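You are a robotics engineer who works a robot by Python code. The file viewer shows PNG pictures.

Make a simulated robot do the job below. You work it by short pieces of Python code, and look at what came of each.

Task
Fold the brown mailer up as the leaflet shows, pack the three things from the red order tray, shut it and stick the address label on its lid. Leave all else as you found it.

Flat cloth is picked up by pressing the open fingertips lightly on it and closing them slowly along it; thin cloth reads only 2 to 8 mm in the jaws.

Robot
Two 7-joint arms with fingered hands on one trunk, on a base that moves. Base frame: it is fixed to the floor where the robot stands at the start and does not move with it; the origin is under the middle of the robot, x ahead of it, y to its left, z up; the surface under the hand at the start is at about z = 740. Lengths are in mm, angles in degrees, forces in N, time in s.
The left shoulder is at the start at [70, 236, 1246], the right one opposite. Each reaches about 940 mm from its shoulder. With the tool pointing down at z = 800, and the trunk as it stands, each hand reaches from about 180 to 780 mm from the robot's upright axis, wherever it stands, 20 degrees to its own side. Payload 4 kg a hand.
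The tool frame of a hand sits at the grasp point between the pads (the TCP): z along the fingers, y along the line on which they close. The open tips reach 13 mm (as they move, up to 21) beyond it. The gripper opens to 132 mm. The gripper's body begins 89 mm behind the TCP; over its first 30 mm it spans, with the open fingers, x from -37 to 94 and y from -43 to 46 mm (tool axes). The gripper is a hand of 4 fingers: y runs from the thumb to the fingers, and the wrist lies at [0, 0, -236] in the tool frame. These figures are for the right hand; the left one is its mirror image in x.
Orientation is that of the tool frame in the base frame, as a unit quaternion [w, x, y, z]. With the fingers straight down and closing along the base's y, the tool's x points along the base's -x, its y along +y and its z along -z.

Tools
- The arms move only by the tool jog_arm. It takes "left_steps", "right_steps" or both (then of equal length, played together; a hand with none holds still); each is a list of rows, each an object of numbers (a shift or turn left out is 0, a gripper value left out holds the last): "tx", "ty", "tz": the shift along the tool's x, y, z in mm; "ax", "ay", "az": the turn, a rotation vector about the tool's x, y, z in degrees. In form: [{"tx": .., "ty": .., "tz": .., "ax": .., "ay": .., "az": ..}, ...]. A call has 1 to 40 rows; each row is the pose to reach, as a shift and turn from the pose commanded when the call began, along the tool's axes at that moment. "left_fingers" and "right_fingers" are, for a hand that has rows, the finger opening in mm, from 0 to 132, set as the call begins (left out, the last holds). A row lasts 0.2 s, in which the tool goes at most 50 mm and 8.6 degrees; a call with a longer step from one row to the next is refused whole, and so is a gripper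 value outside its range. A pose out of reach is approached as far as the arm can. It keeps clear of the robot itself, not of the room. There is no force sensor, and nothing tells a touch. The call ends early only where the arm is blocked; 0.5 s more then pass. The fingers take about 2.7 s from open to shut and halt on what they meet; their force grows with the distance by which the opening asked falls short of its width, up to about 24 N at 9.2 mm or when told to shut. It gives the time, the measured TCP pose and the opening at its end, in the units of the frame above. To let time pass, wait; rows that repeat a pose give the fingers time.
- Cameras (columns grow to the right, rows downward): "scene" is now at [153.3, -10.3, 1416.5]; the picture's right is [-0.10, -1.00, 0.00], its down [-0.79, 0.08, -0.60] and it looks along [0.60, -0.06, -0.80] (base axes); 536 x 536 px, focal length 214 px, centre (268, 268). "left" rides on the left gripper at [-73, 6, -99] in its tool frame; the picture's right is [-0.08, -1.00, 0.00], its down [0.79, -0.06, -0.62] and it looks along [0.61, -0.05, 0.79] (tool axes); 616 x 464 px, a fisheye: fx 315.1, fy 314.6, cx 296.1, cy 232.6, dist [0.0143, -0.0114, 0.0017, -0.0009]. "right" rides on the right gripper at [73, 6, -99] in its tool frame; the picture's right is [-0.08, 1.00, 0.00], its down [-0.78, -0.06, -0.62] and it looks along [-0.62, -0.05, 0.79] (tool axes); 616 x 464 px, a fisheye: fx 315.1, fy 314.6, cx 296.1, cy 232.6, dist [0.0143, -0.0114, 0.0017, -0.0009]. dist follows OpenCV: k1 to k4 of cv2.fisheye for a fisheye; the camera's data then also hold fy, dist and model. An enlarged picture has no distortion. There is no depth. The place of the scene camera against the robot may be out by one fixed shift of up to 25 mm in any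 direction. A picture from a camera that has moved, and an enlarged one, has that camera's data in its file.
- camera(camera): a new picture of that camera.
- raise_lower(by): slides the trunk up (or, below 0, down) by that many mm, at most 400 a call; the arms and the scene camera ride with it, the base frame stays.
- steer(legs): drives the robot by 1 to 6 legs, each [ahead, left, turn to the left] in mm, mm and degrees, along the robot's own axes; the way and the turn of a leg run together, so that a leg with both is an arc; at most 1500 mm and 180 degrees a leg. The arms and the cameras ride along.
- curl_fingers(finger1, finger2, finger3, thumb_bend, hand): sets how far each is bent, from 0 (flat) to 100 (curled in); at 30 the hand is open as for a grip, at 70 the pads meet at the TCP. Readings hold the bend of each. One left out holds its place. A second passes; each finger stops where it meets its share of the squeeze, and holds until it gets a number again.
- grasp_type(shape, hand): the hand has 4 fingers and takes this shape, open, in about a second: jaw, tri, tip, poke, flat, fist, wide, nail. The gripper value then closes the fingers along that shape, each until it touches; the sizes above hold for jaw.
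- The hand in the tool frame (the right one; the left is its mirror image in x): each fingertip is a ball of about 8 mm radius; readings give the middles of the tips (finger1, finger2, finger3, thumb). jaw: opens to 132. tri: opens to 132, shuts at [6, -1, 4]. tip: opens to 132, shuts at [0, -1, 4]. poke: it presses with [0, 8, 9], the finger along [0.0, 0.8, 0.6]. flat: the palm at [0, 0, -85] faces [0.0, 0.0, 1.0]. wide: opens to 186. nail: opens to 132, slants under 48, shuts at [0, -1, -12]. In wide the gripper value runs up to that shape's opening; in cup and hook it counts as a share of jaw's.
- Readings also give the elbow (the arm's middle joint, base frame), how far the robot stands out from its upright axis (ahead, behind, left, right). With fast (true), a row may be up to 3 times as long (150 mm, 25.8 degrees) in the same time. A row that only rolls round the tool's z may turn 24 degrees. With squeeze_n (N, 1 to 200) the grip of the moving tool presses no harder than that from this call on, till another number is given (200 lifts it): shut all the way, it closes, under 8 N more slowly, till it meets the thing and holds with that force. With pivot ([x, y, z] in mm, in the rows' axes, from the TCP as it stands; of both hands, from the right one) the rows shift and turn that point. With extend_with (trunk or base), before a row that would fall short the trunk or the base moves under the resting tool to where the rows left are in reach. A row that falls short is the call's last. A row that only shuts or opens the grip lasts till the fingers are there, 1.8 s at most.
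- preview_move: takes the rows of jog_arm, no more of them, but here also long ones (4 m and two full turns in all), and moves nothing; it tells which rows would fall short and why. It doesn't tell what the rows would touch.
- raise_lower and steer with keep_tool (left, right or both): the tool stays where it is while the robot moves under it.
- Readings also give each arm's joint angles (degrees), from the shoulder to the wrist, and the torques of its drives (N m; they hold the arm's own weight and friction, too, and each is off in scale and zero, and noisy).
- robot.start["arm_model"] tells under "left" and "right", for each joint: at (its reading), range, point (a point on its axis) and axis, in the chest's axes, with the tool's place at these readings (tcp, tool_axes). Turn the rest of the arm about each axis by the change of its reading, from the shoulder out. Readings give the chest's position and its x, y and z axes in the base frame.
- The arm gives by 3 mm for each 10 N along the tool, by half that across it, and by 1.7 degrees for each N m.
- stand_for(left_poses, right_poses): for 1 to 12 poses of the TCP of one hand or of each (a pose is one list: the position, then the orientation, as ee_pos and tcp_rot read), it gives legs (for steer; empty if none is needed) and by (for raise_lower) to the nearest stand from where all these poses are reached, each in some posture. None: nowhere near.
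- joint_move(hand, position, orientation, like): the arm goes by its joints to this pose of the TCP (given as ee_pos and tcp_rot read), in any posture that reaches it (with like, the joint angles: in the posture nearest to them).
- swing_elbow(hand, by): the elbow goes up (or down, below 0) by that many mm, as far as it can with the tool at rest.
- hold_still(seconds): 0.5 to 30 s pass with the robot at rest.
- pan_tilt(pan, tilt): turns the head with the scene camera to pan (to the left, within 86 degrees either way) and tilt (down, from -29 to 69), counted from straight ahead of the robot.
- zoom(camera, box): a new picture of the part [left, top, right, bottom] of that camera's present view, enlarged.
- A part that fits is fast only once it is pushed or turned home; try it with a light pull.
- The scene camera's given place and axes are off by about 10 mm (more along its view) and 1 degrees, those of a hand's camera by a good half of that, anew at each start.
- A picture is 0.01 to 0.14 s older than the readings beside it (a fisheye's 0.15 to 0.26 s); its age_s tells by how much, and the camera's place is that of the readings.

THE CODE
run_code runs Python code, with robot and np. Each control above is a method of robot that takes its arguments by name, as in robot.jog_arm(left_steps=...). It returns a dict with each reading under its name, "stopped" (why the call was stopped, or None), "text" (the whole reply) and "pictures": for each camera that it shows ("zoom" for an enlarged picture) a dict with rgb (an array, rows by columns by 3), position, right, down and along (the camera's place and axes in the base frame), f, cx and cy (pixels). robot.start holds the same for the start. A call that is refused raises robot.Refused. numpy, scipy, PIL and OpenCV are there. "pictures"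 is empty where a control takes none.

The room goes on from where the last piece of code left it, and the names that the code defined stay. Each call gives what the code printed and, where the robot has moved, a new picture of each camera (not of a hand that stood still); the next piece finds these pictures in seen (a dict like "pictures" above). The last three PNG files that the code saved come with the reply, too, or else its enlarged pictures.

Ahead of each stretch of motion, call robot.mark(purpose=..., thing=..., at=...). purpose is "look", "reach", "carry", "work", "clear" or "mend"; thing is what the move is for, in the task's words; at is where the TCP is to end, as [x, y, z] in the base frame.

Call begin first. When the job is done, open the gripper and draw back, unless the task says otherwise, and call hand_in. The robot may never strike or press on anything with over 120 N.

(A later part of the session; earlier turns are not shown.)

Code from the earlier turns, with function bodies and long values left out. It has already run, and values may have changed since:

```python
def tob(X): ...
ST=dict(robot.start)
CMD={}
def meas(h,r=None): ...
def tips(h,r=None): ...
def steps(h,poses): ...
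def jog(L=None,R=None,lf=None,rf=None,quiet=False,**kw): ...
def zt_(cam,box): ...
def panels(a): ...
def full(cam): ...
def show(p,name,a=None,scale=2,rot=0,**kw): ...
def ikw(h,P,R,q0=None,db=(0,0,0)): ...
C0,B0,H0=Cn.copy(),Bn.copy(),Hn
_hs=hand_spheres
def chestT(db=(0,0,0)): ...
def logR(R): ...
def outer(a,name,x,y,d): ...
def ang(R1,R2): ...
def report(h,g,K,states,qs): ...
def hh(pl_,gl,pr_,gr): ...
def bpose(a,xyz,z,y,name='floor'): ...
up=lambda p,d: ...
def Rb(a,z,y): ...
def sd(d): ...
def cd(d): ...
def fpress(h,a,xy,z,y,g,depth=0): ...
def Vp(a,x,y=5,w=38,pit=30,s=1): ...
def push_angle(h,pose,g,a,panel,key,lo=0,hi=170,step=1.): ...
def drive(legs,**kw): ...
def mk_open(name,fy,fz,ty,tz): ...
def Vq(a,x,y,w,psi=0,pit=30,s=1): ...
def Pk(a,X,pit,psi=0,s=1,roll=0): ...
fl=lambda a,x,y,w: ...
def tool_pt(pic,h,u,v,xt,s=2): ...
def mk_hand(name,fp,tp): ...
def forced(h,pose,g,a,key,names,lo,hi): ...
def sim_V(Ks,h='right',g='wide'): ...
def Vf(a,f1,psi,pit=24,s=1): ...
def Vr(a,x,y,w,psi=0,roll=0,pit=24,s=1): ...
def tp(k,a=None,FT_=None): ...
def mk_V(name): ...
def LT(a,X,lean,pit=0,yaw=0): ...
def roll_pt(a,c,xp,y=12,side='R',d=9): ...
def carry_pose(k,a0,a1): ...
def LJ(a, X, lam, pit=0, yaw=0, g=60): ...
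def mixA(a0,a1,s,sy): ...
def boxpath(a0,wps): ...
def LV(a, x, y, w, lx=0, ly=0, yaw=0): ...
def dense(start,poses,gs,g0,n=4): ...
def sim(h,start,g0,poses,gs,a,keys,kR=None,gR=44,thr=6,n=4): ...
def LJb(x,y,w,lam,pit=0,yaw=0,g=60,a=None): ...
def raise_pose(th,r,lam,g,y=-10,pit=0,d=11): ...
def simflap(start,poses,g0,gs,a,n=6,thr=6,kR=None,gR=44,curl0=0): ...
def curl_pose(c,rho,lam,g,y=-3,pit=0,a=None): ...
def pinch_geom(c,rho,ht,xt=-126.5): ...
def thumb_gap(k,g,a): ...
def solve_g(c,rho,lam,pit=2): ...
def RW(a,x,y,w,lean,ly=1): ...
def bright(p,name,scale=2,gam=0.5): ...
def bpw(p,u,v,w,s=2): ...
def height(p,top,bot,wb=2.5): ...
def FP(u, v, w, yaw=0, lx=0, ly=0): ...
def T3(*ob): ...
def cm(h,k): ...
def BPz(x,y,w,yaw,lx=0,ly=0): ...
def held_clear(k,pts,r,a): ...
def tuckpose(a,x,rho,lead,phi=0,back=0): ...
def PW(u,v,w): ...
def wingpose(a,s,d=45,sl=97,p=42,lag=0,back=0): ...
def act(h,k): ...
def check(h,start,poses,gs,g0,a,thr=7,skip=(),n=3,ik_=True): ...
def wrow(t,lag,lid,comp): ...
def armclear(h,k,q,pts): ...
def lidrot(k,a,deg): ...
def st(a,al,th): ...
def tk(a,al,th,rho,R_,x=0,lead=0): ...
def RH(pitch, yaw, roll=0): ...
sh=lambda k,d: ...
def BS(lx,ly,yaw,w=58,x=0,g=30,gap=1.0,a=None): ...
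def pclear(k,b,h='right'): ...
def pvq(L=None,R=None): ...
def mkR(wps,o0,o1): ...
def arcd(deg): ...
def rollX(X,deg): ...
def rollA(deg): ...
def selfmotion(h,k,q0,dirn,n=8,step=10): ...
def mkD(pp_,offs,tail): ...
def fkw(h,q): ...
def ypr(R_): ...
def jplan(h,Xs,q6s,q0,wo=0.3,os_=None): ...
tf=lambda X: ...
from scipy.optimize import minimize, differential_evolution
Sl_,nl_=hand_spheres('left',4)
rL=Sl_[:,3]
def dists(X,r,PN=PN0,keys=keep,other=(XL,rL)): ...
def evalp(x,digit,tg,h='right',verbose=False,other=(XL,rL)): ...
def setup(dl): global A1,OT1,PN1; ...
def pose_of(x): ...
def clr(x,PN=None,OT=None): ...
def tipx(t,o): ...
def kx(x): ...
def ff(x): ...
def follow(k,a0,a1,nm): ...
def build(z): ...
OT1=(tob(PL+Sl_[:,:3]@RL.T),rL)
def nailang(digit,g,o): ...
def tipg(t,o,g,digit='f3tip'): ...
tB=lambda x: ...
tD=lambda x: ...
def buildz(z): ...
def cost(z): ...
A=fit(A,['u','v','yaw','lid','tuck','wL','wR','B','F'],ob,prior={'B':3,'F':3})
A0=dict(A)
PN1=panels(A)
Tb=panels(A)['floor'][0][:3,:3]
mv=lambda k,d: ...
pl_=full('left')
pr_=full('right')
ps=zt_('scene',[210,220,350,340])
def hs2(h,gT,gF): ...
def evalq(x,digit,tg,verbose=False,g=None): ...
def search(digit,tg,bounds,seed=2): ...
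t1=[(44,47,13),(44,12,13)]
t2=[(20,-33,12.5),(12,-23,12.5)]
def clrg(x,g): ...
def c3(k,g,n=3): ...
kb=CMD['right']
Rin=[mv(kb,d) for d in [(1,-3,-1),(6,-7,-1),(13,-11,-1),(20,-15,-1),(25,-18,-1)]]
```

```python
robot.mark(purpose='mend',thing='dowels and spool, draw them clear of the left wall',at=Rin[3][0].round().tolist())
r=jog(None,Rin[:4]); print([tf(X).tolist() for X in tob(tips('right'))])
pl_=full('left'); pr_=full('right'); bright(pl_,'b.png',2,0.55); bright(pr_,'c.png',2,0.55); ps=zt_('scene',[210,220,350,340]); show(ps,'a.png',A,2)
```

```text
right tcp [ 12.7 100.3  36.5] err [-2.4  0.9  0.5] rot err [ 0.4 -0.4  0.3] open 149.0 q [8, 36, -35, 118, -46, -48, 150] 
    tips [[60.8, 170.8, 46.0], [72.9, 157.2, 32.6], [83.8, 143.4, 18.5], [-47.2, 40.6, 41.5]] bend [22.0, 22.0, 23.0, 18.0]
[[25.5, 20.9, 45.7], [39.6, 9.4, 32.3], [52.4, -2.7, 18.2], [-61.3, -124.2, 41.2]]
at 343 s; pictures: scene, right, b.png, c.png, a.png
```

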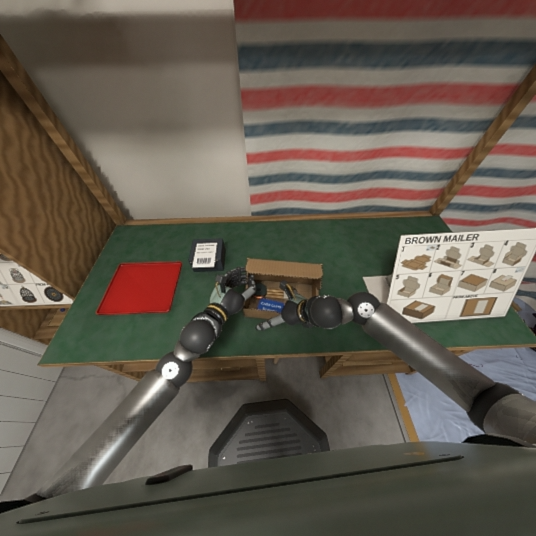

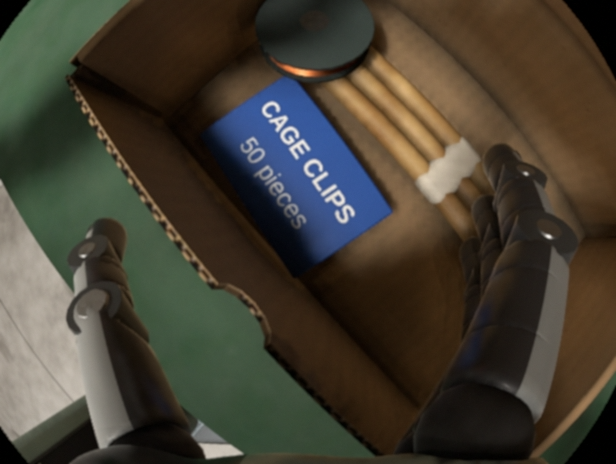

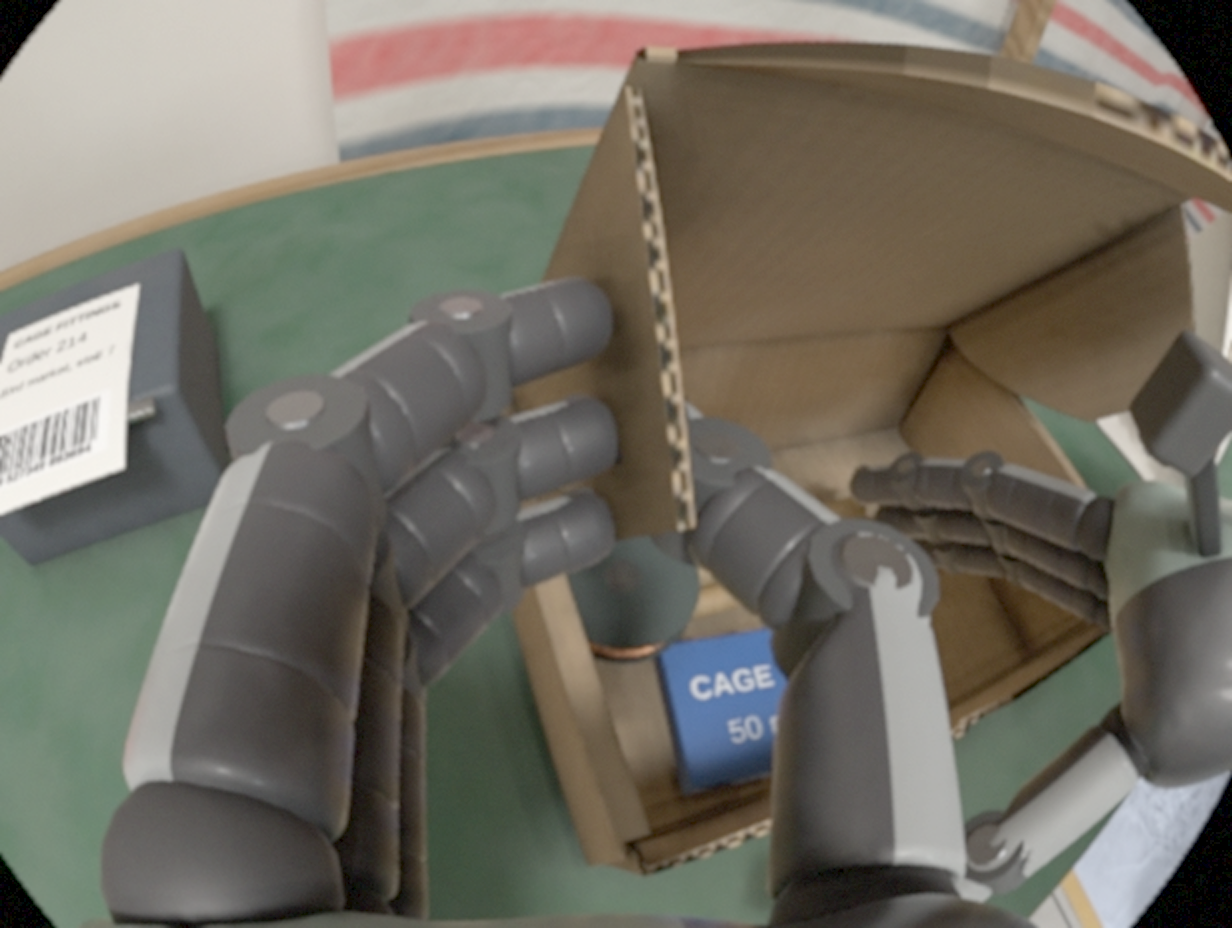

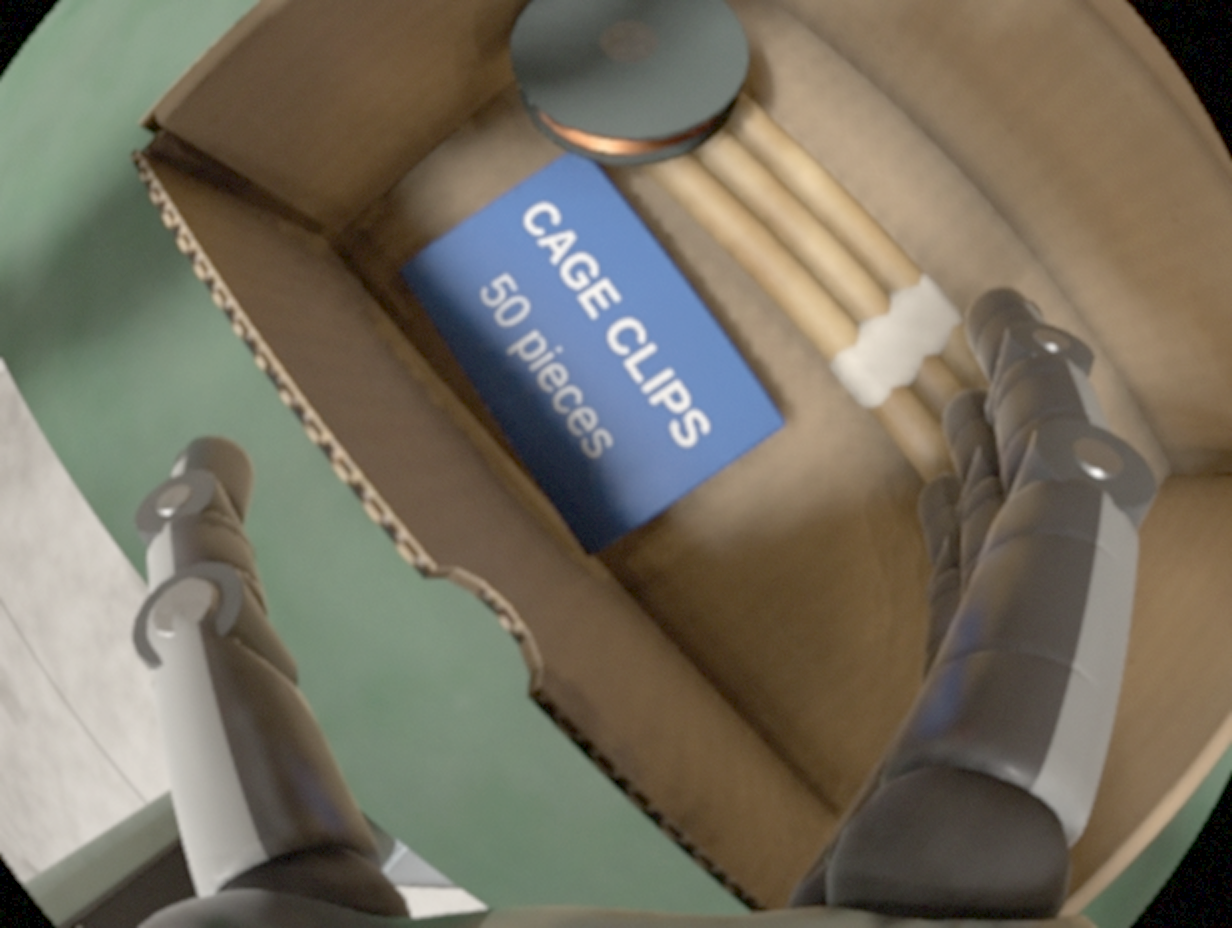

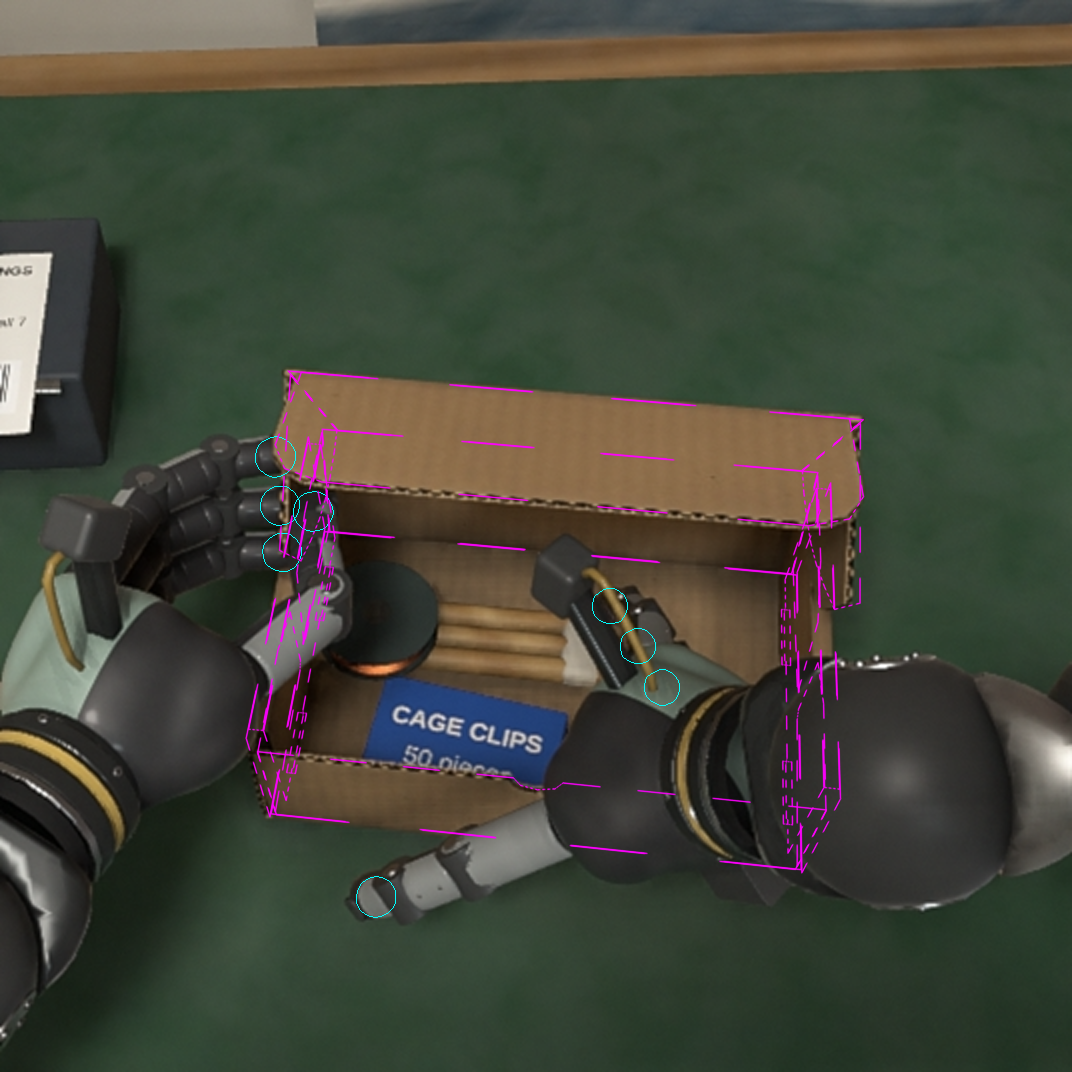

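```python
def hs4(g1,g2,g3,gT):
    a,nm=hs2('right',gT,g3)
    for g,f in ((g1,'f1'),(g2,'f2')):
        b,_=hs2('right',gT,g); m=np.array([n.startswith(f) for n in nm]); a[m]=b[m]
    return a,nm
def ev4(x,tg,verbose=False,PN=None,slack={}):
    S,nm=hs4(x[4],x[4],x[3],x[5]); R_=B0.T@RH(*x[:3]); i=nm.index('f3tip'); best=1e9; info=[]
    mask=np.array([not n.startswith('f3') for n in nm])
    for t in tg:
        P=fl(A0,*t)-R_@S[i,:3]; X=P+S[:,:3]@R_.T; D=dists(X,S[:,3],PN or PN1,other=OT1); D.pop('table')
        D['things']=np.where(mask,X[:,2]-S[:,3]-16+9,99)
        for k,d in D.items():
            best=min(best,d.min()+slack.get(k,0))
            if verbose and d.min()<12: info.append((k,nm[d.argmin()],round(float(d.min()))))
    return (best,P.round(),info) if verbose else best
for t1 in ([(44,46,14),(44,14,14)],[(30,46,14),(30,18,14)]):
  for sl in ({},{'tuck':8}):
    s=differential_evolution(lambda x:-ev4(x,t1,slack=sl),[(30,65),(25,75),(-15,40),(80,186),(40,186),(100,186)],seed=1,maxiter=35,popsize=8,tol=0.01,polish=False); x=s.x
    print(t1[0],sl,x.round(),round(-s.fun,1),ev4(x,t1,True)[1:])
```

```text
(44, 46, 14) {} [ 41.  53.  20. 165. 149. 151.] 0.6 (array([  2., 121.,  51.]), [('F', 'th0', 1), ('B', 'f1tip', 3), ('lid', 'cam', 1), ('tuck', 'wrist', 1), ('wR', 'neck', 2), ('F', 'palm', 7)])
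(44, 46, 14) {'tuck': 8} [ 48.  46.   9. 136.  43. 147.] 2.2 (array([ 11., 126.,  40.]), [('F', 'th1', 2), ('lid', 'cam', 3), ('tuck', 'wrist', -6), ('wR', 'wrist', 10), ('F', 'thtip', 2)])
(30, 46, 14) {} [ 38.  58.  23. 179. 119. 184.] 0.7 (array([-14., 121.,  57.]), [('F', 'sidebox', 1), ('lid', 'cam', 1), ('tuck', 'wrist', 1), ('wR', 'wrist', 1), ('F', 'sidebox', 8)])
(30, 46, 14) {'tuck': 8} [ 41.  59.  21. 179. 144. 179.] 2.3 (array([-14., 119.,  53.]), [('F', 'sidebox', 2), ('B', 'f1tip', 10), ('lid', 'cam', 3), ('tuck', 'wrist', -6), ('wR', 'wrist', 3), ('F', 'sidebox', 9)])
at 343 s; pictures: none, as the robot has not moved
```

```python
def ev2(x,tg,g,verbose=False): return evalq(np.r_[x[:3],g],'f3tip',tg,verbose,g)
for g in (90,110,130):
    print('g',g)
    for tg_ in ([(62,20,12.5),(58,-4,12.5)],[(58,24,13),(44,22,13),(44,10,13)],[(20,-33,12.5),(12,-23,12.5)]):
        s=differential_evolution(lambda x:-ev2(x,tg_,g),[(35,65),(25,70),(-15,30)],seed=1,maxiter=18,popsize=8,tol=0.01,polish=False); x=s.x
        print('  ',tg_[0],x.round(),round(-s.fun,1),ev2(x,tg_,g,True)[1:])
zr=zt_('right',[400,100,520,280]); bright(zr,'c.png',2,0.5); zl=zt_('left',[400,215,480,295]); bright(zl,'b.png',2,0.45)
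```

```text
g 90
   (62, 20, 12.5) [50. 30. 10.] 0.3 (array([ 37., 136.,  37.]), [('F', 'sidebox', 1), ('lid', 'cam', 0), ('tuck', 'wrist', 3), ('wR', 'neck', 11), ('F', 'th2', 1)])
   (58, 24, 13) [52. 27.  5.] 0.1 (array([ 24., 151.,  34.]), [('F', 'sidebox', 0), ('lid', 'cam', 0), ('tuck', 'wrist', 0), ('F', 'sidebox', 0), ('lid', 'cam', 2), ('tuck', 'wrist', 2), ('F', 'sidebox', 3), ('tuck', 'wrist', 11)])
   (20, -33, 12.5) [56. 62. -2.] 8.9 (array([ 2., 89., 29.]), [('F', 'palm', 9), ('things', 'thtip', 9), ('F', 'sidebox', 10), ('tuck', 'wrist', 9), ('things', 'thtip', 9)])
g 110
   (62, 20, 12.5) [47. 32. 16.] 1.9 (array([ 29., 134.,  43.]), [('F', 'sidebox', 2), ('lid', 'cam', 2), ('tuck', 'wrist', 8), ('F', 'th1', 2)])
   (58, 24, 13) [49. 36. 12.] 2.0 (array([ 17., 144.,  41.]), [('F', 'sidebox', 2), ('lid', 'cam', 2), ('tuck', 'wrist', 2), ('F', 'sidebox', 2), ('lid', 'cam', 4), ('tuck', 'wrist', 2), ('F', 'th2', 4), ('tuck', 'wrist', 12)])
   (20, -33, 12.5) [59. 68. -2.] 6.4 (array([ 3., 76., 28.]), [('F', 'f32', 6), ('things', 'thtip', 7), ('tuck', 'wrist', 7), ('things', 'thtip', 7)])
g 130
   (62, 20, 12.5) [57. 50. -3.] 2.3 (array([31., 94., 27.]), [('F', 'sidebox', 2), ('tuck', 'wrist', 2), ('SR', 'sidebox', 10), ('rR', 'sidebox', 6), ('IR', 'sidebox', 5), ('wR', 'neck', 9), ('things', 'thtip', 7), ('F', 'palm', 9), ('things', 'thtip', 7)])
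   (58, 24, 13) [48. 34. 14.] 3.5 (array([  8., 144.,  43.]), [('F', 'sidebox', 4), ('lid', 'cam', 4), ('tuck', 'wrist', 5), ('F', 'sidebox', 4), ('lid', 'cam', 5), ('tuck', 'wrist', 6), ('F', 'th1', 4)])
   (20, -33, 12.5) [65. 70.  1.] 3.7 (array([-3., 68., 27.]), [('F', 'f32', 4), ('things', 'f2tip', 8), ('F', 'f32', 12), ('tuck', 'wrist', 4), ('things', 'f2tip', 8)])
at 343 s; pictures: c.png, b.png
```

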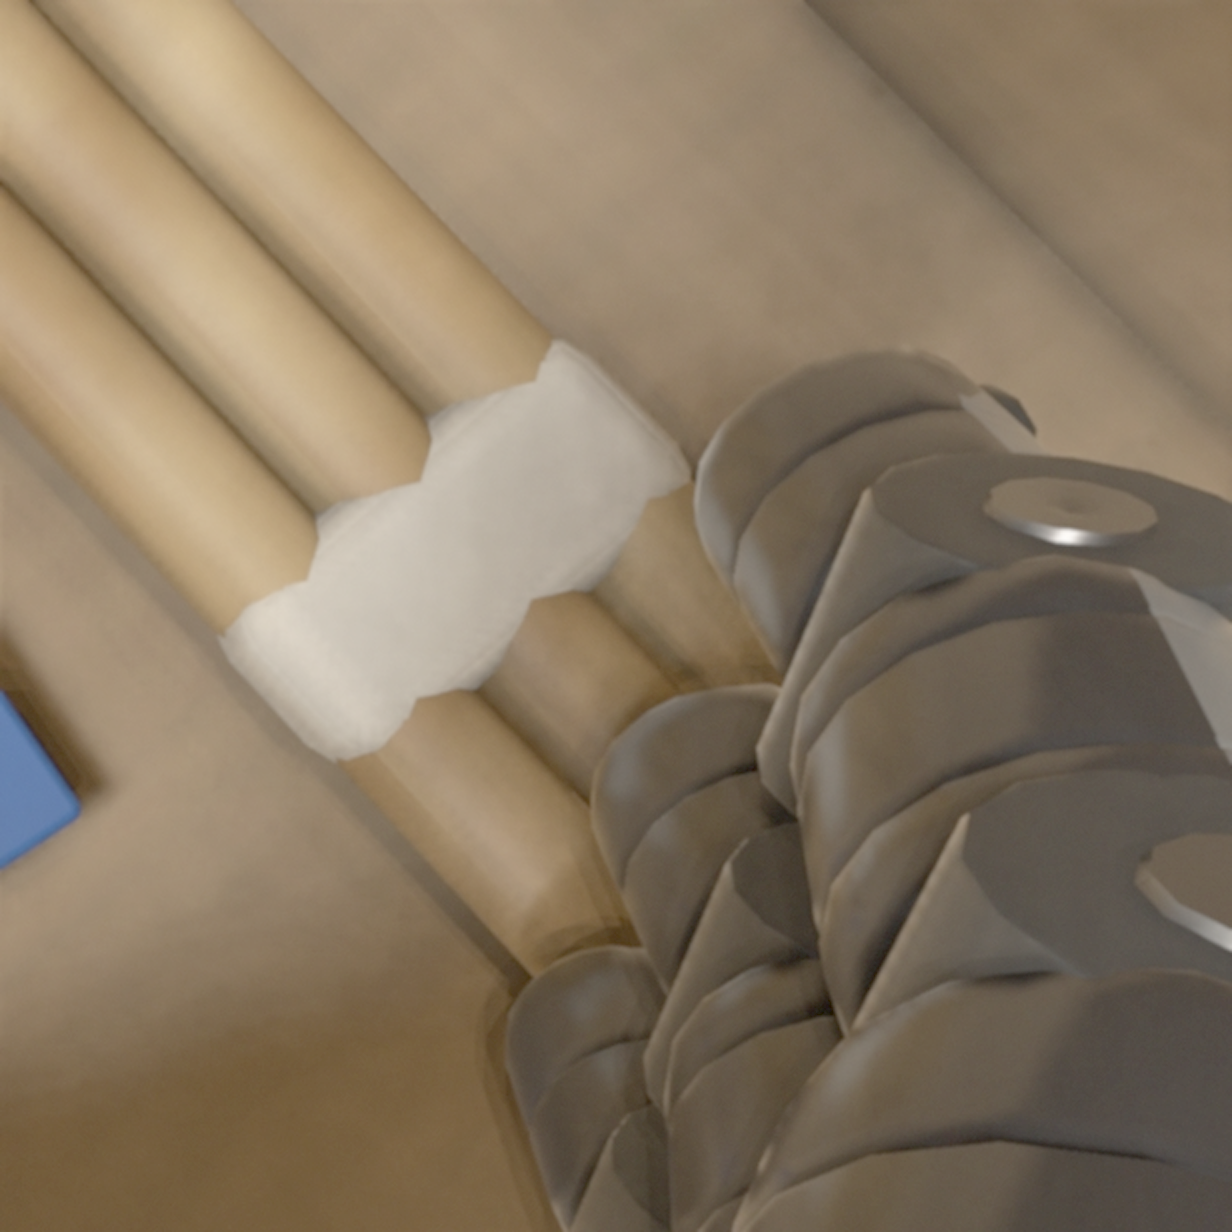

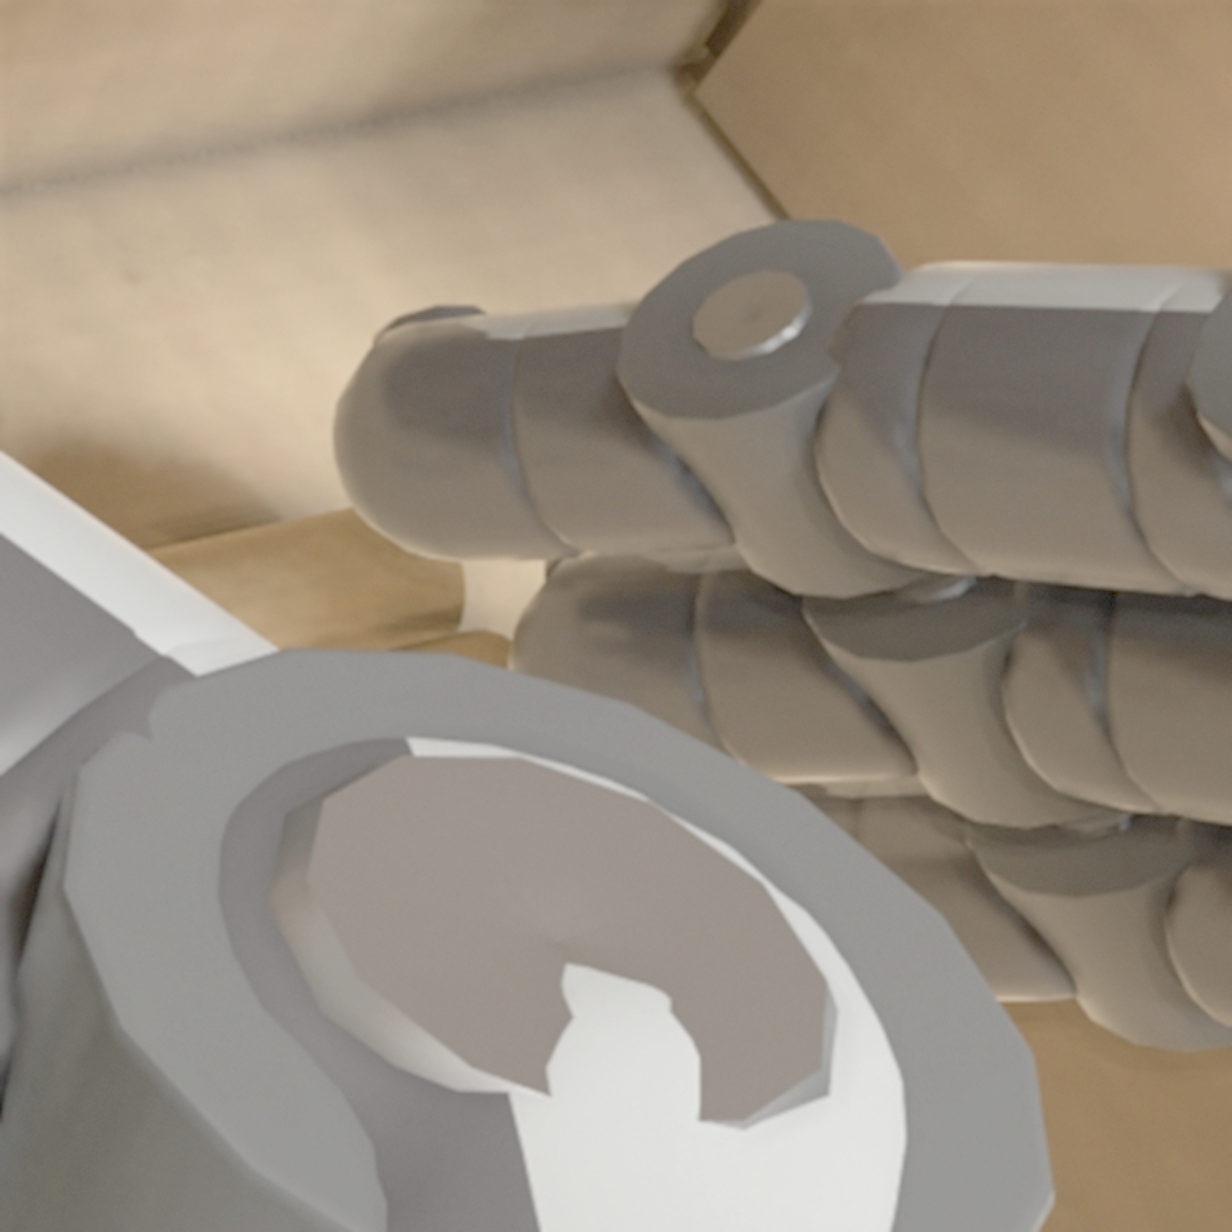

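```python
print('band',tf(T3((zr,220,635),(ps,566,680))[0]),T3((zr,220,635),(ps,566,680))[1],'end',[tf(bpw(zr,530,945,w)) for w in (9,13)],[tf(bpw(zl,462,595,w)) for w in (9,13)], 'back edge',tf(bpw(zr,400,170,10)),'front edge',tf(bpw(zr,100,508,9)))
A1=dict(A,lid=A['lid']-3.5); PN1=panels(A1); kk=lidrot(meas('left'),A,-3.5); OT1=(tob(kk[0]+Sl_[:,:3]@kk[1].T),rL); print('alpha',180-A1['B']-A1['lid'])
slack={'tuck':8,'lid':2,'wR':2}
def ev5(x,g,t,verbose=False): return ev4(np.r_[x[:3],g,g,g],[t],verbose,slack=slack)
for g in (130,150,170):
    print('g',g)
    for t in [(42,46,24),(42,46,14.5),(42,30,14),(42,11,14)]:
        s=differential_evolution(lambda x:-ev5(x,g,t),[(30,65),(25,75),(-15,40)],seed=1,maxiter=20,popsize=8,tol=0.01,polish=False); x=s.x
        print('  ',t,x.round(),round(-s.fun,1),ev5(x,g,t,True)[1:])
```

```text
band [ 9.7  0.2 11.2] [0.7, 0.7] end [array([47.5,  2.4,  8.7]), array([46.3,  1.1, 12.7])] [array([52. , 29.5,  8.7]), array([48.5, 27.6, 12.7])] back edge [-9.1 38.1  9.7] front edge [-4.6  1.1  8.7]
alpha 64.7
g 130
   (42, 46, 24) [42. 48.  9.] 3.5 (array([ 21., 155.,  52.]), [('F', 'sidebox', 4), ('B', 'f1tip', 3), ('wR', 'neck', 2)])
   (42, 46, 14.5) [48. 47.  5.] 1.9 (array([ 18., 155.,  37.]), [('F', 'th1', 2), ('B', 'f1tip', 2), ('tuck', 'wrist', 8), ('wR', 'wrist', 7)])
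   (42, 30, 14) [55. 36.  9.] 8.4 (array([  8., 157.,  37.]), [('F', 'sidebox', 8), ('B', 'f1tip', 9), ('lid', 'cam', 7), ('tuck', 'wrist', 0)])
   (42, 11, 14) [49. 38. 21.] 13.4 (array([  8., 148.,  49.]), [('lid', 'cam', 12)])
g 150
   (42, 46, 24) [40. 53. 17.] 1.0 (array([ 14., 152.,  60.]), [('F', 'thtip', 3), ('B', 'f1tip', 1), ('lid', 'cam', 7), ('wR', 'neck', -1)])
   (42, 46, 14.5) [41. 52. 16.] -0.6 (array([ 12., 154.,  49.]), [('F', 'th1', -1), ('B', 'f1tip', -1), ('lid', 'cam', 10), ('wR', 'neck', -2)])
   (42, 30, 14) [51. 63. 14.] 6.4 (array([ 16., 125.,  41.]), [('F', 'sidebox', 6), ('tuck', 'wrist', -1), ('wR', 'neck', 4)])
   (42, 11, 14) [49. 60. 22.] 13.3 (array([  8., 118.,  48.]), [('tuck', 'wrist', 7)])
g 170
   (42, 46, 24) [49. 61.  8.] 7.6 (array([ 12., 130.,  45.]), [('F', 'sidebox', 8), ('B', 'f1tip', 8), ('tuck', 'wrist', 0), ('wR', 'neck', 6)])
   (42, 46, 14.5) [50. 62. 11.] 3.6 (array([ 10., 133.,  38.]), [('F', 'th2', 4), ('B', 'f1tip', 5), ('tuck', 'wrist', -4), ('wR', 'wrist', 2)])
   (42, 30, 14) [43. 59. 27.] 9.6 (array([  2., 139.,  57.]), [('F', 'sidebox', 10), ('B', 'f1tip', 11), ('lid', 'cam', 9), ('tuck', 'wrist', 4), ('wR', 'neck', 8)])
   (42, 11, 14) [37. 58. 32.] 14.8 (array([  2., 126.,  66.]), [])
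at 343 s; pictures: none, as the robot has not moved
```

```python
slack={'tuck':6,'lid':1,'wR':1}
for t in [(38,47,14.5),(30,47,14.5)]:
  for seed in (1,2):
    s=differential_evolution(lambda x:-ev4(x,[t,(t[0],t[1],22)],slack=slack),[(35,60),(35,70),(-10,30),(100,186),(60,186),(120,186)],seed=seed,maxiter=35,popsize=8,tol=0.01,polish=False); x=s.x
    print(t,x.round(),round(-s.fun,1),ev4(x,[t,(t[0],t[1],22)],True)[1:])
```

```text
(38, 47, 14.5) [ 49.  40.  -1. 100.  66. 143.] 7.8 (array([ 24., 167.,  40.]), [('F', 'palm', 8), ('tuck', 'wrist', 4), ('wR', 'wrist', 7), ('F', 'th1', 9), ('lid', 'cam', 9), ('tuck', 'wrist', 2), ('wR', 'wrist', 11)])
(38, 47, 14.5) [ 49.  40.  -0. 101.  72. 131.] 8.1 (array([ 24., 168.,  41.]), [('F', 'sidebox', 8), ('B', 'f1tip', 12), ('lid', 'cam', 10), ('tuck', 'wrist', 5), ('wR', 'wrist', 7), ('F', 'sidebox', 12), ('lid', 'cam', 7), ('tuck', 'wrist', 2), ('wR', 'wrist', 12)])
(30, 47, 14.5) [ 48.  41.   1. 100.  80. 122.] 7.6 (array([ 16., 169.,  42.]), [('F', 'sidebox', 8), ('B', 'f1tip', 9), ('lid', 'cam', 11), ('tuck', 'wrist', 6), ('wR', 'wrist', 7), ('F', 'sidebox', 11), ('B', 'f1tip', 10), ('lid', 'cam', 8), ('tuck', 'wrist', 3), ('wR', 'wrist', 12)])
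(30, 47, 14.5) [ 41.  57.  22. 178. 140. 125.] 3.9 (array([-11., 151.,  62.]), [('F', 'sidebox', 4), ('B', 'f1tip', 8), ('lid', 'cam', 6), ('tuck', 'wrist', 3), ('wR', 'wrist', 3), ('F', 'th0', 9), ('B', 'f1tip', 9), ('lid', 'cam', 3), ('tuck', 'wrist', 0), ('wR', 'wrist', 8)])
at 343 s; pictures: none, as the robot has not moved
```

```python
for t in [(38,47,14.5),(32,47,14.5)]:
  for g in (60,80,100,116):
    f=lambda x: ev4(np.r_[x,g,g,g],[t,(t[0],t[1],22)],slack=dict(slack,B=3))
    s=differential_evolution(lambda x:-f(x),[(35,60),(15,60),(-20,30)],seed=1,maxiter=20,popsize=8,tol=0.01,polish=False); x=s.x
    print(t,g,x.round(),round(-s.fun,1),ev4(np.r_[x,g,g,g],[t,(t[0],t[1],22)],True)[1:])
```

```text
(38, 47, 14.5) 60 [ 46.  30. -10.] 6.3 (array([ 37., 181.,  37.]), [('F', 'sidebox', 7), ('B', 'f1tip', 3), ('wR', 'wrist', 5), ('things', 'thtip', 6), ('F', 'palm', 11), ('B', 'f1tip', 4), ('lid', 'cam', 9), ('wR', 'neck', 9)])
(38, 47, 14.5) 80 [49. 36. -7.] 6.4 (array([ 31., 172.,  37.]), [('F', 'palm', 7), ('B', 'f1tip', 3), ('tuck', 'wrist', 8), ('wR', 'wrist', 5), ('things', 'thtip', 6), ('F', 'palm', 12), ('B', 'f1tip', 4), ('lid', 'cam', 10), ('tuck', 'wrist', 5), ('wR', 'neck', 10)])
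(38, 47, 14.5) 100 [50. 42. -4.] 6.5 (array([ 25., 164.,  38.]), [('F', 'palm', 7), ('B', 'f1tip', 4), ('tuck', 'wrist', 3), ('wR', 'wrist', 6), ('things', 'thtip', 9), ('B', 'f1tip', 4), ('tuck', 'wrist', 1), ('wR', 'neck', 10)])
(38, 47, 14.5) 116 [49. 45.  1.] 5.7 (array([ 20., 159.,  42.]), [('F', 'th2', 6), ('B', 'f1tip', 3), ('tuck', 'wrist', 6), ('wR', 'wrist', 5), ('F', 'th2', 6), ('B', 'f1tip', 3), ('tuck', 'wrist', 3), ('wR', 'neck', 9)])
(32, 47, 14.5) 60 [46. 31. -9.] 6.8 (array([ 32., 181.,  37.]), [('F', 'sidebox', 7), ('B', 'f1tip', 4), ('wR', 'wrist', 6), ('things', 'thtip', 7), ('F', 'palm', 11), ('B', 'f1tip', 5), ('lid', 'cam', 10), ('wR', 'wrist', 10)])
(32, 47, 14.5) 80 [49. 38. -7.] 6.9 (array([ 25., 172.,  37.]), [('F', 'palm', 7), ('B', 'f1tip', 4), ('tuck', 'wrist', 5), ('wR', 'wrist', 6), ('things', 'thtip', 7), ('B', 'f1tip', 5), ('lid', 'cam', 11), ('tuck', 'wrist', 2), ('wR', 'wrist', 10)])
(32, 47, 14.5) 100 [49. 43. -2.] 6.5 (array([ 20., 165.,  40.]), [('F', 'palm', 7), ('B', 'f1tip', 4), ('tuck', 'wrist', 3), ('wR', 'wrist', 6), ('things', 'thtip', 11), ('B', 'f1tip', 4), ('tuck', 'wrist', 1), ('wR', 'wrist', 10)])
(32, 47, 14.5) 116 [48. 46.  2.] 5.7 (array([ 15., 159.,  43.]), [('F', 'th2', 6), ('B', 'f1tip', 3), ('tuck', 'wrist', 4), ('wR', 'wrist', 6), ('F', 'th2', 7), ('B', 'f1tip', 3), ('tuck', 'wrist', 2), ('wR', 'wrist', 11)])
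at 343 s; pictures: none, as the robot has not moved
```

```python
def setup(al,wl=62,wr=68):
    global A1,PN1,OT1
    A1=dict(A,lid=180-A['B']-al,wL=wl,wR=wr); PN1=panels(A1)
    k=follow(meas('left'),A,dict(A1,wL=A['wL']),'wL'); gp=tob(k[0]); g2=tob(follow(meas('left'),A,A1,'wL')[0]); k=sh(k,g2-gp)
    OT1=(tob(k[0]+Sl_[:,:3]@k[1].T),rL); return k
def evg(x,fing,mid,axis,g,gopen,move,verbose=False):
    S,nm=hs2('right',g,g); So,_=hs2('right',gopen,gopen); R_=B0.T@RH(*x[:3]); a_=R_@S[nm.index(fing),:3]; b_=R_@S[nm.index('thtip'),:3]
    d=Tb.T@(a_-b_); ang=np.degrees(np.arccos(abs(d[:2]@axis)/np.linalg.norm(d[:2]))); P=fl(A,*mid)-(a_+b_)/2
    pen=max(0,abs(d[2])-2.5)*4+max(0,ang-14)*2; best=1e9; info=[]
    for SS,dd in ((So,(0,0,0)),(So,(0,0,18)),(S,move)):
        X=P+Tb@np.array(dd,float)+SS[:,:3]@R_.T; D=dists(X,SS[:,3],PN1,other=OT1); D['table']=D['table']-3+14
        for k,v in D.items():
            best=min(best,v.min())
            if verbose and v.min()<15: info.append((k,nm[v.argmin()],round(float(v.min()))))
    return (best,round(ang),round(d[2],1),P.round(),info) if verbose else best-pen
Tb=panels(A)['floor'][0][:3,:3]
for al in (78,90,102):
    k=setup(al); print('alpha',al,tob(k[0]).round(),ikw('left',*k)[0].round())
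    for fing,b in (('f3tip',[(40,88),(40,110),(-60,20)]),('f2tip',[(65,90),(40,130),(-40,40)]),('f1tip',[(40,88),(-20,70),(30,120)])):
        s=differential_evolution(lambda x:-evg(x,fing,(33,19,12.5),np.array([0,1.]),40,62,(26,0,1)),b,seed=1,maxiter=25,popsize=9,tol=0.01,polish=False)
        print('  dowels',fing,s.x.round(),round(-s.fun,1),evg(s.x,fing,(33,19,12.5),np.array([0,1.]),40,62,(26,0,1),True))
    s=differential_evolution(lambda x:-evg(x,'f3tip',(-32,-33,12.5),np.array([0.99,-0.14]),82,104,(20,12,1)),[(40,88),(-30,40),(-40,20)],seed=1,maxiter=25,popsize=9,tol=0.01,polish=False)
    print('  blue',s.x.round(),round(-s.fun,1),evg(s.x,'f3tip',(-32,-33,12.5),np.array([0.99,-0.14]),82,104,(20,12,1),True))
```

```text
alpha 78 [-97. 199. 163.] [  2.  14. -17. 118. -32. -49. 128.]
  dowels f3tip [ 41.  64. -26.] -16.2 (np.float64(-16.2456215366364), 14, np.float64(2.3), array([ 63., 165.,  24.]), [('B', 'f31', 8), ('SR', 'palm', -16), ('rR', 'palm', -16), ('IR', 'palm', -15), ('wR', 'neck', -12), ('table', 'thtip', 10), ('B', 'f31', 10), ('SR', 'palm', -11), ('rR', 'palm', -12), ('IR', 'palm', -11), ('wR', 'palm', -16), ('B', 'f31', 14), ('SR', 'f32', -11), ('rR', 'palm', -8), ('IR', 'th2', -11), ('wR', 'palm', -14), ('table', 'thtip', 15)])
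  dowels f2tip [ 69.  57. -11.] -28.7 (np.float64(-28.680252813266943), 14, np.float64(2.5), array([ 69., 167.,  17.]), [('B', 'f11', 4), ('lid', 'f12', 11), ('tuck', 'wrist', -22), ('SR', 'sidebox', 10), ('rR', 'sidebox', 8), ('IR', 'sidebox', 10), ('wR', 'wrist', -16), ('table', 'f3tip', 10), ('B', 'f11', 6), ('lid', 'f12', 7), ('tuck', 'wrist', -29), ('wR', 'wrist', -7), ('B', 'f11', 11), ('lid', 'f12', 13), ('tuck', 'wrist', -5), ('SR', 'f32', -6), ('rR', 'f32', -10), ('IR', 'f32', -11), ('wR', 'neck', -29), ('table', 'f3tip', 10)])
  dowels f1tip [ 88. -16. 119.] -50.8 (np.float64(-46.73521966876811), 14, np.float64(-3.5), array([ 59., 175.,  17.]), [('B', 'th1', 4), ('lid', 'wrist', -19), ('tuck', 'wrist', -47), ('table', 'f1tip', 14), ('B', 'th1', 5), ('lid', 'wrist', -17), ('tuck', 'wrist', -43), ('B', 'th2', 7), ('lid', 'wrist', -19), ('tuck', 'wrist', -46), ('wR', 'wrist', 15)])
  blue [ 77. -26. -10.] 5.3 (np.float64(5.306103033908503), 12, np.float64(-2.4), array([ -1., 136.,  20.]), [('F', 'f32', 5), ('SL', 'th1', 11), ('IL', 'th1', 5), ('hand', 'wrist', 14), ('F', 'f32', 8), ('SL', 'th1', 12), ('rL', 'th1', 12), ('IL', 'th1', 6), ('lid', 'cam', 9), ('tuck', 'wrist', 5)])
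alpha 90 [-94. 218. 173.] [ 16.   6. -10. 111. -68. -61. 156.]
  dowels f3tip [ 75.  53. -36.] -3.8 (np.float64(-3.7411328325968967), 14, np.float64(2.5), array([ 58., 168.,  19.]), [('B', 'f31', 5), ('lid', 'f32', 13), ('tuck', 'wrist', 2), ('table', 'thtip', 12), ('B', 'f31', 7), ('lid', 'f31', 11), ('tuck', 'wrist', -4), ('B', 'f31', 12), ('tuck', 'wrist', 4), ('wR', 'wrist', -3), ('table', 'thtip', 15)])
  dowels f2tip [ 77.  49. -18.] -6.9 (np.float64(-6.8763041111156795), 14, np.float64(2.5), array([ 69., 168.,  17.]), [('B', 'f11', 3), ('lid', 'f12', 9), ('tuck', 'wrist', -1), ('wR', 'wrist', 15), ('table', 'thtip', 13), ('B', 'f11', 5), ('lid', 'f11', 8), ('tuck', 'wrist', -7), ('B', 'f11', 9), ('lid', 'f12', 11), ('tuck', 'wrist', 1), ('SR', 'f32', 4), ('rR', 'f32', -1), ('IR', 'f32', -2), ('wR', 'wrist', -7), ('table', 'f3tip', 13)])
  dowels f1tip [ 80. -20.  87.] -28.7 (np.float64(3.8786193062902257), 14, np.float64(-10.6), array([ 57., 170.,  17.]), [('B', 'th1', 4), ('lid', 'th2', 9), ('tuck', 'wrist', 8), ('table', 'f3tip', 8), ('B', 'th1', 6), ('lid', 'th1', 8), ('tuck', 'wrist', 4), ('B', 'th2', 11), ('lid', 'th2', 12), ('tuck', 'wrist', 8), ('table', 'f3tip', 11)])
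  blue [ 86. -24.  -6.] 6.8 (np.float64(6.808154942668406), 14, np.float64(-2.1), array([ -0., 137.,  18.]), [('F', 'f31', 12), ('SL', 'th1', 13), ('IL', 'th1', 7), ('table', 'f3tip', 15), ('F', 'f31', 14), ('SL', 'th1', 13), ('rL', 'th1', 14), ('IL', 'th1', 7), ('lid', 'cam', 7), ('tuck', 'wrist', 15)])
alpha 102 [-91. 238. 179.] [ 27.   3. -10.  99. -84. -63. 172.]
  dowels f3tip [ 84.  58. -59.] 6.6 (np.float64(6.606699207588747), 14, np.float64(2.4), array([ 58., 163.,  18.]), [('B', 'f31', 7), ('lid', 'f32', 12), ('table', 'thtip', 13), ('B', 'f31', 8), ('lid', 'f31', 10), ('B', 'f32', 11), ('lid', 'f32', 14), ('wR', 'sidebox', 12), ('table', 'thtip', 15)])
  dowels f2tip [ 81.  55. -25.] 5.3 (np.float64(5.303847438044553), 1, np.float64(2.5), array([ 69., 168.,  17.]), [('B', 'f11', 5), ('lid', 'f12', 11), ('table', 'thtip', 13), ('B', 'f11', 7), ('lid', 'f11', 10), ('B', 'f12', 11), ('lid', 'f12', 13), ('SR', 'f32', 15), ('rR', 'f32', 10), ('IR', 'f32', 9), ('wR', 'wrist', 9), ('table', 'thtip', 15)])
  dowels f1tip [ 88. -19. 116.] -0.5 (np.float64(3.6315447736838316), 14, np.float64(-3.5), array([ 59., 175.,  17.]), [('B', 'th1', 4), ('lid', 'th2', 8), ('tuck', 'wrist', 13), ('table', 'f1tip', 14), ('B', 'th1', 5), ('lid', 'th1', 6), ('tuck', 'wrist', 10), ('B', 'th2', 7), ('lid', 'th2', 10), ('tuck', 'wrist', 13)])
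  blue [ 88. -11.   7.] 7.2 (np.float64(7.194572369493077), 14, np.float64(-2.5), array([ -0., 137.,  18.]), [('F', 'f31', 13), ('SL', 'th1', 13), ('IL', 'th1', 7), ('table', 'f3tip', 15), ('F', 'f31', 15), ('SL', 'th1', 14), ('rL', 'th1', 15), ('IL', 'th1', 8), ('lid', 'cam', 12)])
at 343 s; pictures: none, as the robot has not moved
```

```python
def evh(x,fing,verbose=False,slack={}):
    asym=x[3]; mid=(x[4],19,12.5); g=40
    S,nm=hs2('right',g-asym,g+asym); So,_=hs2('right',g-asym+22,g+asym+12); R_=B0.T@RH(*x[:3]); a_=R_@S[nm.index(fing),:3]; b_=R_@S[nm.index('thtip'),:3]
    d=Tb.T@(a_-b_); ang=np.degrees(np.arccos(abs(d[1])/np.linalg.norm(d[:2]))); P=fl(A,*mid)-(a_+b_)/2
    pen=max(0,abs(d[2])-3.5)*4+max(0,ang-18)*2; best=1e9; info=[]
    for SS,dd in ((So,(0,0,0)),(So,(0,0,14)),(S,(20,0,1))):
        X=P+Tb@np.array(dd,float)+SS[:,:3]@R_.T; D=dists(X,SS[:,3],PN1,other=OT1); D['table']=D['table']-3+14
        for k,v in D.items():
            best=min(best,v.min()+slack.get(k,0))
            if verbose and v.min()<11: info.append((k,nm[v.argmin()],round(float(v.min()))))
    return (round(best,1),round(ang),round(d[2],1),P.round(),info) if verbose else best-pen
for al in (65,76,86):
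    k=setup(al,*((88,83) if al<68 else (62,68))); print('alpha',al)
    for fing,b in (('f3tip',[(45,88),(0,110),(-100,20)]),('f2tip',[(65,90),(-20,130),(-110,40)])):
        s=differential_evolution(lambda x:-evh(x,fing,slack={'tuck':6,'wR':4}),b+[(0,48),(20,38)],seed=1,maxiter=30,popsize=8,tol=0.01,polish=False)
        print('  ',fing,s.x.round(),round(-s.fun,1),evh(s.x,fing,True))
```

```text
alpha 65
   f3tip [ 46.  86. -21.  45.  38.] -12.6 (np.float64(-16.1), 6, np.float64(-1.1), array([ 72., 143.,  18.]), [('B', 'f31', 11), ('SR', 'palm', -13), ('rR', 'palm', -13), ('IR', 'palm', -11), ('wR', 'palm', -15), ('SR', 'palm', -3), ('rR', 'th2', -6), ('IR', 'th2', -8), ('wR', 'palm', -16), ('SR', 'th2', -12), ('rR', 'f32', -5), ('IR', 'th2', -12), ('wR', 'palm', -14)])
   f2tip [ 65.  52. -12.  41.  32.] -24.8 (np.float64(-29.6), 18, np.float64(3.6), array([ 59., 149.,  15.]), [('B', 'f1tip', 11), ('lid', 'wrist', 11), ('tuck', 'wrist', -30), ('SR', 'sidebox', 4), ('rR', 'sidebox', 1), ('IR', 'sidebox', 2), ('wR', 'neck', -13), ('table', 'f3tip', 9), ('lid', 'wrist', 9), ('tuck', 'wrist', -29), ('wR', 'neck', -9), ('lid', 'wrist', 11), ('tuck', 'wrist', -12), ('SR', 'f32', 0), ('rR', 'f32', -5), ('IR', 'f32', -6), ('wR', 'neck', -28), ('table', 'f3tip', 9)])
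alpha 76
   f3tip [ 65.  53. -32.  43.  20.] -0.7 (np.float64(-6.5), 18, np.float64(3.5), array([ 44., 149.,  16.]), [('F', 'th2', 10), ('tuck', 'wrist', -1), ('rR', 'sidebox', 10), ('IR', 'sidebox', 10), ('wR', 'wrist', 8), ('table', 'thtip', 11), ('tuck', 'wrist', -6), ('tuck', 'wrist', 3), ('SR', 'sidebox', 7), ('rR', 'sidebox', 5), ('IR', 'sidebox', 7), ('wR', 'wrist', -5)])
   f2tip [ 66.  52. -11.  47.  21.] -1.5 (np.float64(-7.5), 18, np.float64(3.5), array([ 47., 150.,  15.]), [('B', 'f1tip', 9), ('tuck', 'wrist', -3), ('rR', 'sidebox', 8), ('IR', 'sidebox', 8), ('wR', 'wrist', 7), ('table', 'f3tip', 9), ('B', 'f1tip', 11), ('tuck', 'wrist', -7), ('tuck', 'wrist', 2), ('SR', 'sidebox', 4), ('rR', 'sidebox', 2), ('IR', 'sidebox', 4), ('wR', 'wrist', -6), ('table', 'f3tip', 9)])
alpha 86
   f3tip [ 72.  55. -30.  44.  20.] 12.5 (np.float64(8.1), 17, np.float64(1.6), array([ 43., 149.,  17.]), [('tuck', 'wrist', 8), ('wR', 'wrist', 9)])
   f2tip [ 73.  52. -18.  39.  21.] 11.4 (np.float64(6.2), 12, np.float64(3.4), array([ 50., 151.,  15.]), [('tuck', 'wrist', 11), ('tuck', 'wrist', 6), ('wR', 'wrist', 8)])
at 343 s; pictures: none, as the robot has not moved
```

```python
def stA(al,wl,wr=68): return dict(A,lid=180-A['B']-al,wL=wl,wR=wr)
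def Lpose(al,wl): return cm('left',follow(act('left',CMD['left']),A,stA(al,wl),'wL'))
al0=180-A['B']-A['lid']
for top in (88,95,102):
    seqL=[(al0+2,89),(al0+6,87),(72,81),(77,74),(82,68)]+[(a_,66) for a_ in np.linspace(82,top,int((top-82)/6.5)+2)[1:]]
    Ls=[Lpose(*s_) for s_ in seqL]; print(top,steps('left',Ls),pvq(Ls,None)); q=ST['left_joint angles']
    for k in Ls: q=selfmotion('left',k,q,-1,1)[0][0]
    print('   ',tob(Ls[-1][0]).round(),q)
def setup(al,wl=66,wr=68):
    global A1,PN1,OT1
    A1=stA(al,wl,wr); PN1=panels(A1); k=act('left',Lpose(al,wl)); OT1=(tob(k[0]+Sl_[:,:3]@k[1].T),rL); return k
for al in (88,95):
    setup(al); print('alpha',al)
    for asy in ((0,0.1),(0,48)):
      for fing,b in (('f3tip',[(55,88),(20,110),(-90,10)]),('f2tip',[(65,90),(20,130),(-70,40)])):
        s=differential_evolution(lambda x:-evh(x,fing,slack={'tuck':4,'wR':4,'B':3}),b+[asy,(26,38)],seed=1,maxiter=25,popsize=8,tol=0.01,polish=False)
        print('  ',fing,s.x.round(),round(-s.fun,1),evh(s.x,fing,True))
```

```text
88 (np.float64(12.2), np.float64(8.6)) every row is in reach
    [-87. 211. 172.] [32, 30, -31, 104, -64, -26, 159]
95 (np.float64(12.2), np.float64(8.6)) every row is in reach
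    [-85. 223. 177.] [39, 27, -33, 97, -72, -24, 166]
102 (np.float64(12.2), np.float64(8.6)) every row is in reach
    [-83. 235. 180.] [46, 23, -34, 88, -79, -22, 171]
alpha 88
   f3tip [ 71.  49. -36.   0.  26.] 5.3 (np.float64(1.6), 18, np.float64(3.6), array([ 51., 169.,  20.]), [('B', 'f31', 10), ('tuck', 'wrist', 7), ('table', 'thtip', 11), ('tuck', 'wrist', 2), ('tuck', 'wrist', 8), ('wR', 'wrist', 2)])
   f2tip [ 74.  45. -19.   0.  27.] 2.3 (np.float64(-0.9), 18, np.float64(3.7), array([ 63., 168.,  17.]), [('B', 'f11', 7), ('tuck', 'wrist', 4), ('B', 'f11', 8), ('tuck', 'wrist', -1), ('B', 'f11', 10), ('tuck', 'wrist', 6), ('SR', 'f32', 11), ('rR', 'f32', 6), ('IR', 'f32', 5), ('wR', 'wrist', -1)])
   f3tip [ 75.  54. -30.  48.  27.] 13.3 (np.float64(9.9), 18, np.float64(1.1), array([ 49., 148.,  17.]), [('tuck', 'wrist', 10)])
   f2tip [ 77.  45. -19.  39.  27.] 12.7 (np.float64(8.7), 17, np.float64(2.5), array([ 54., 151.,  16.]), [('B', 'f1tip', 10), ('tuck', 'wrist', 9)])
alpha 95
   f3tip [ 75.  51. -34.   0.  30.] 12.0 (np.float64(9.0), 18, np.float64(2.1), array([ 54., 169.,  20.]), [('B', 'f31', 9), ('B', 'f31', 10), ('wR', 'wrist', 9)])
   f2tip [ 79.  51. -26.   0.  28.] 11.1 (np.float64(7.3), 4, np.float64(3.5), array([ 63., 169.,  17.]), [('B', 'f11', 8), ('tuck', 'wrist', 11), ('B', 'f11', 10), ('tuck', 'wrist', 7), ('wR', 'wrist', 7)])
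   f3tip [ 82.  67. -20.  43.  29.] 15.2 (np.float64(12.2), 16, np.float64(-1.8), array([ 52., 149.,  18.]), [])
   f2tip [ 87.  53. -27.  47.  30.] 14.7 (np.float64(10.7), 1, np.float64(-0.2), array([ 62., 147.,  17.]), [('tuck', 'wrist', 11)])
at 343 s; pictures: scene
```

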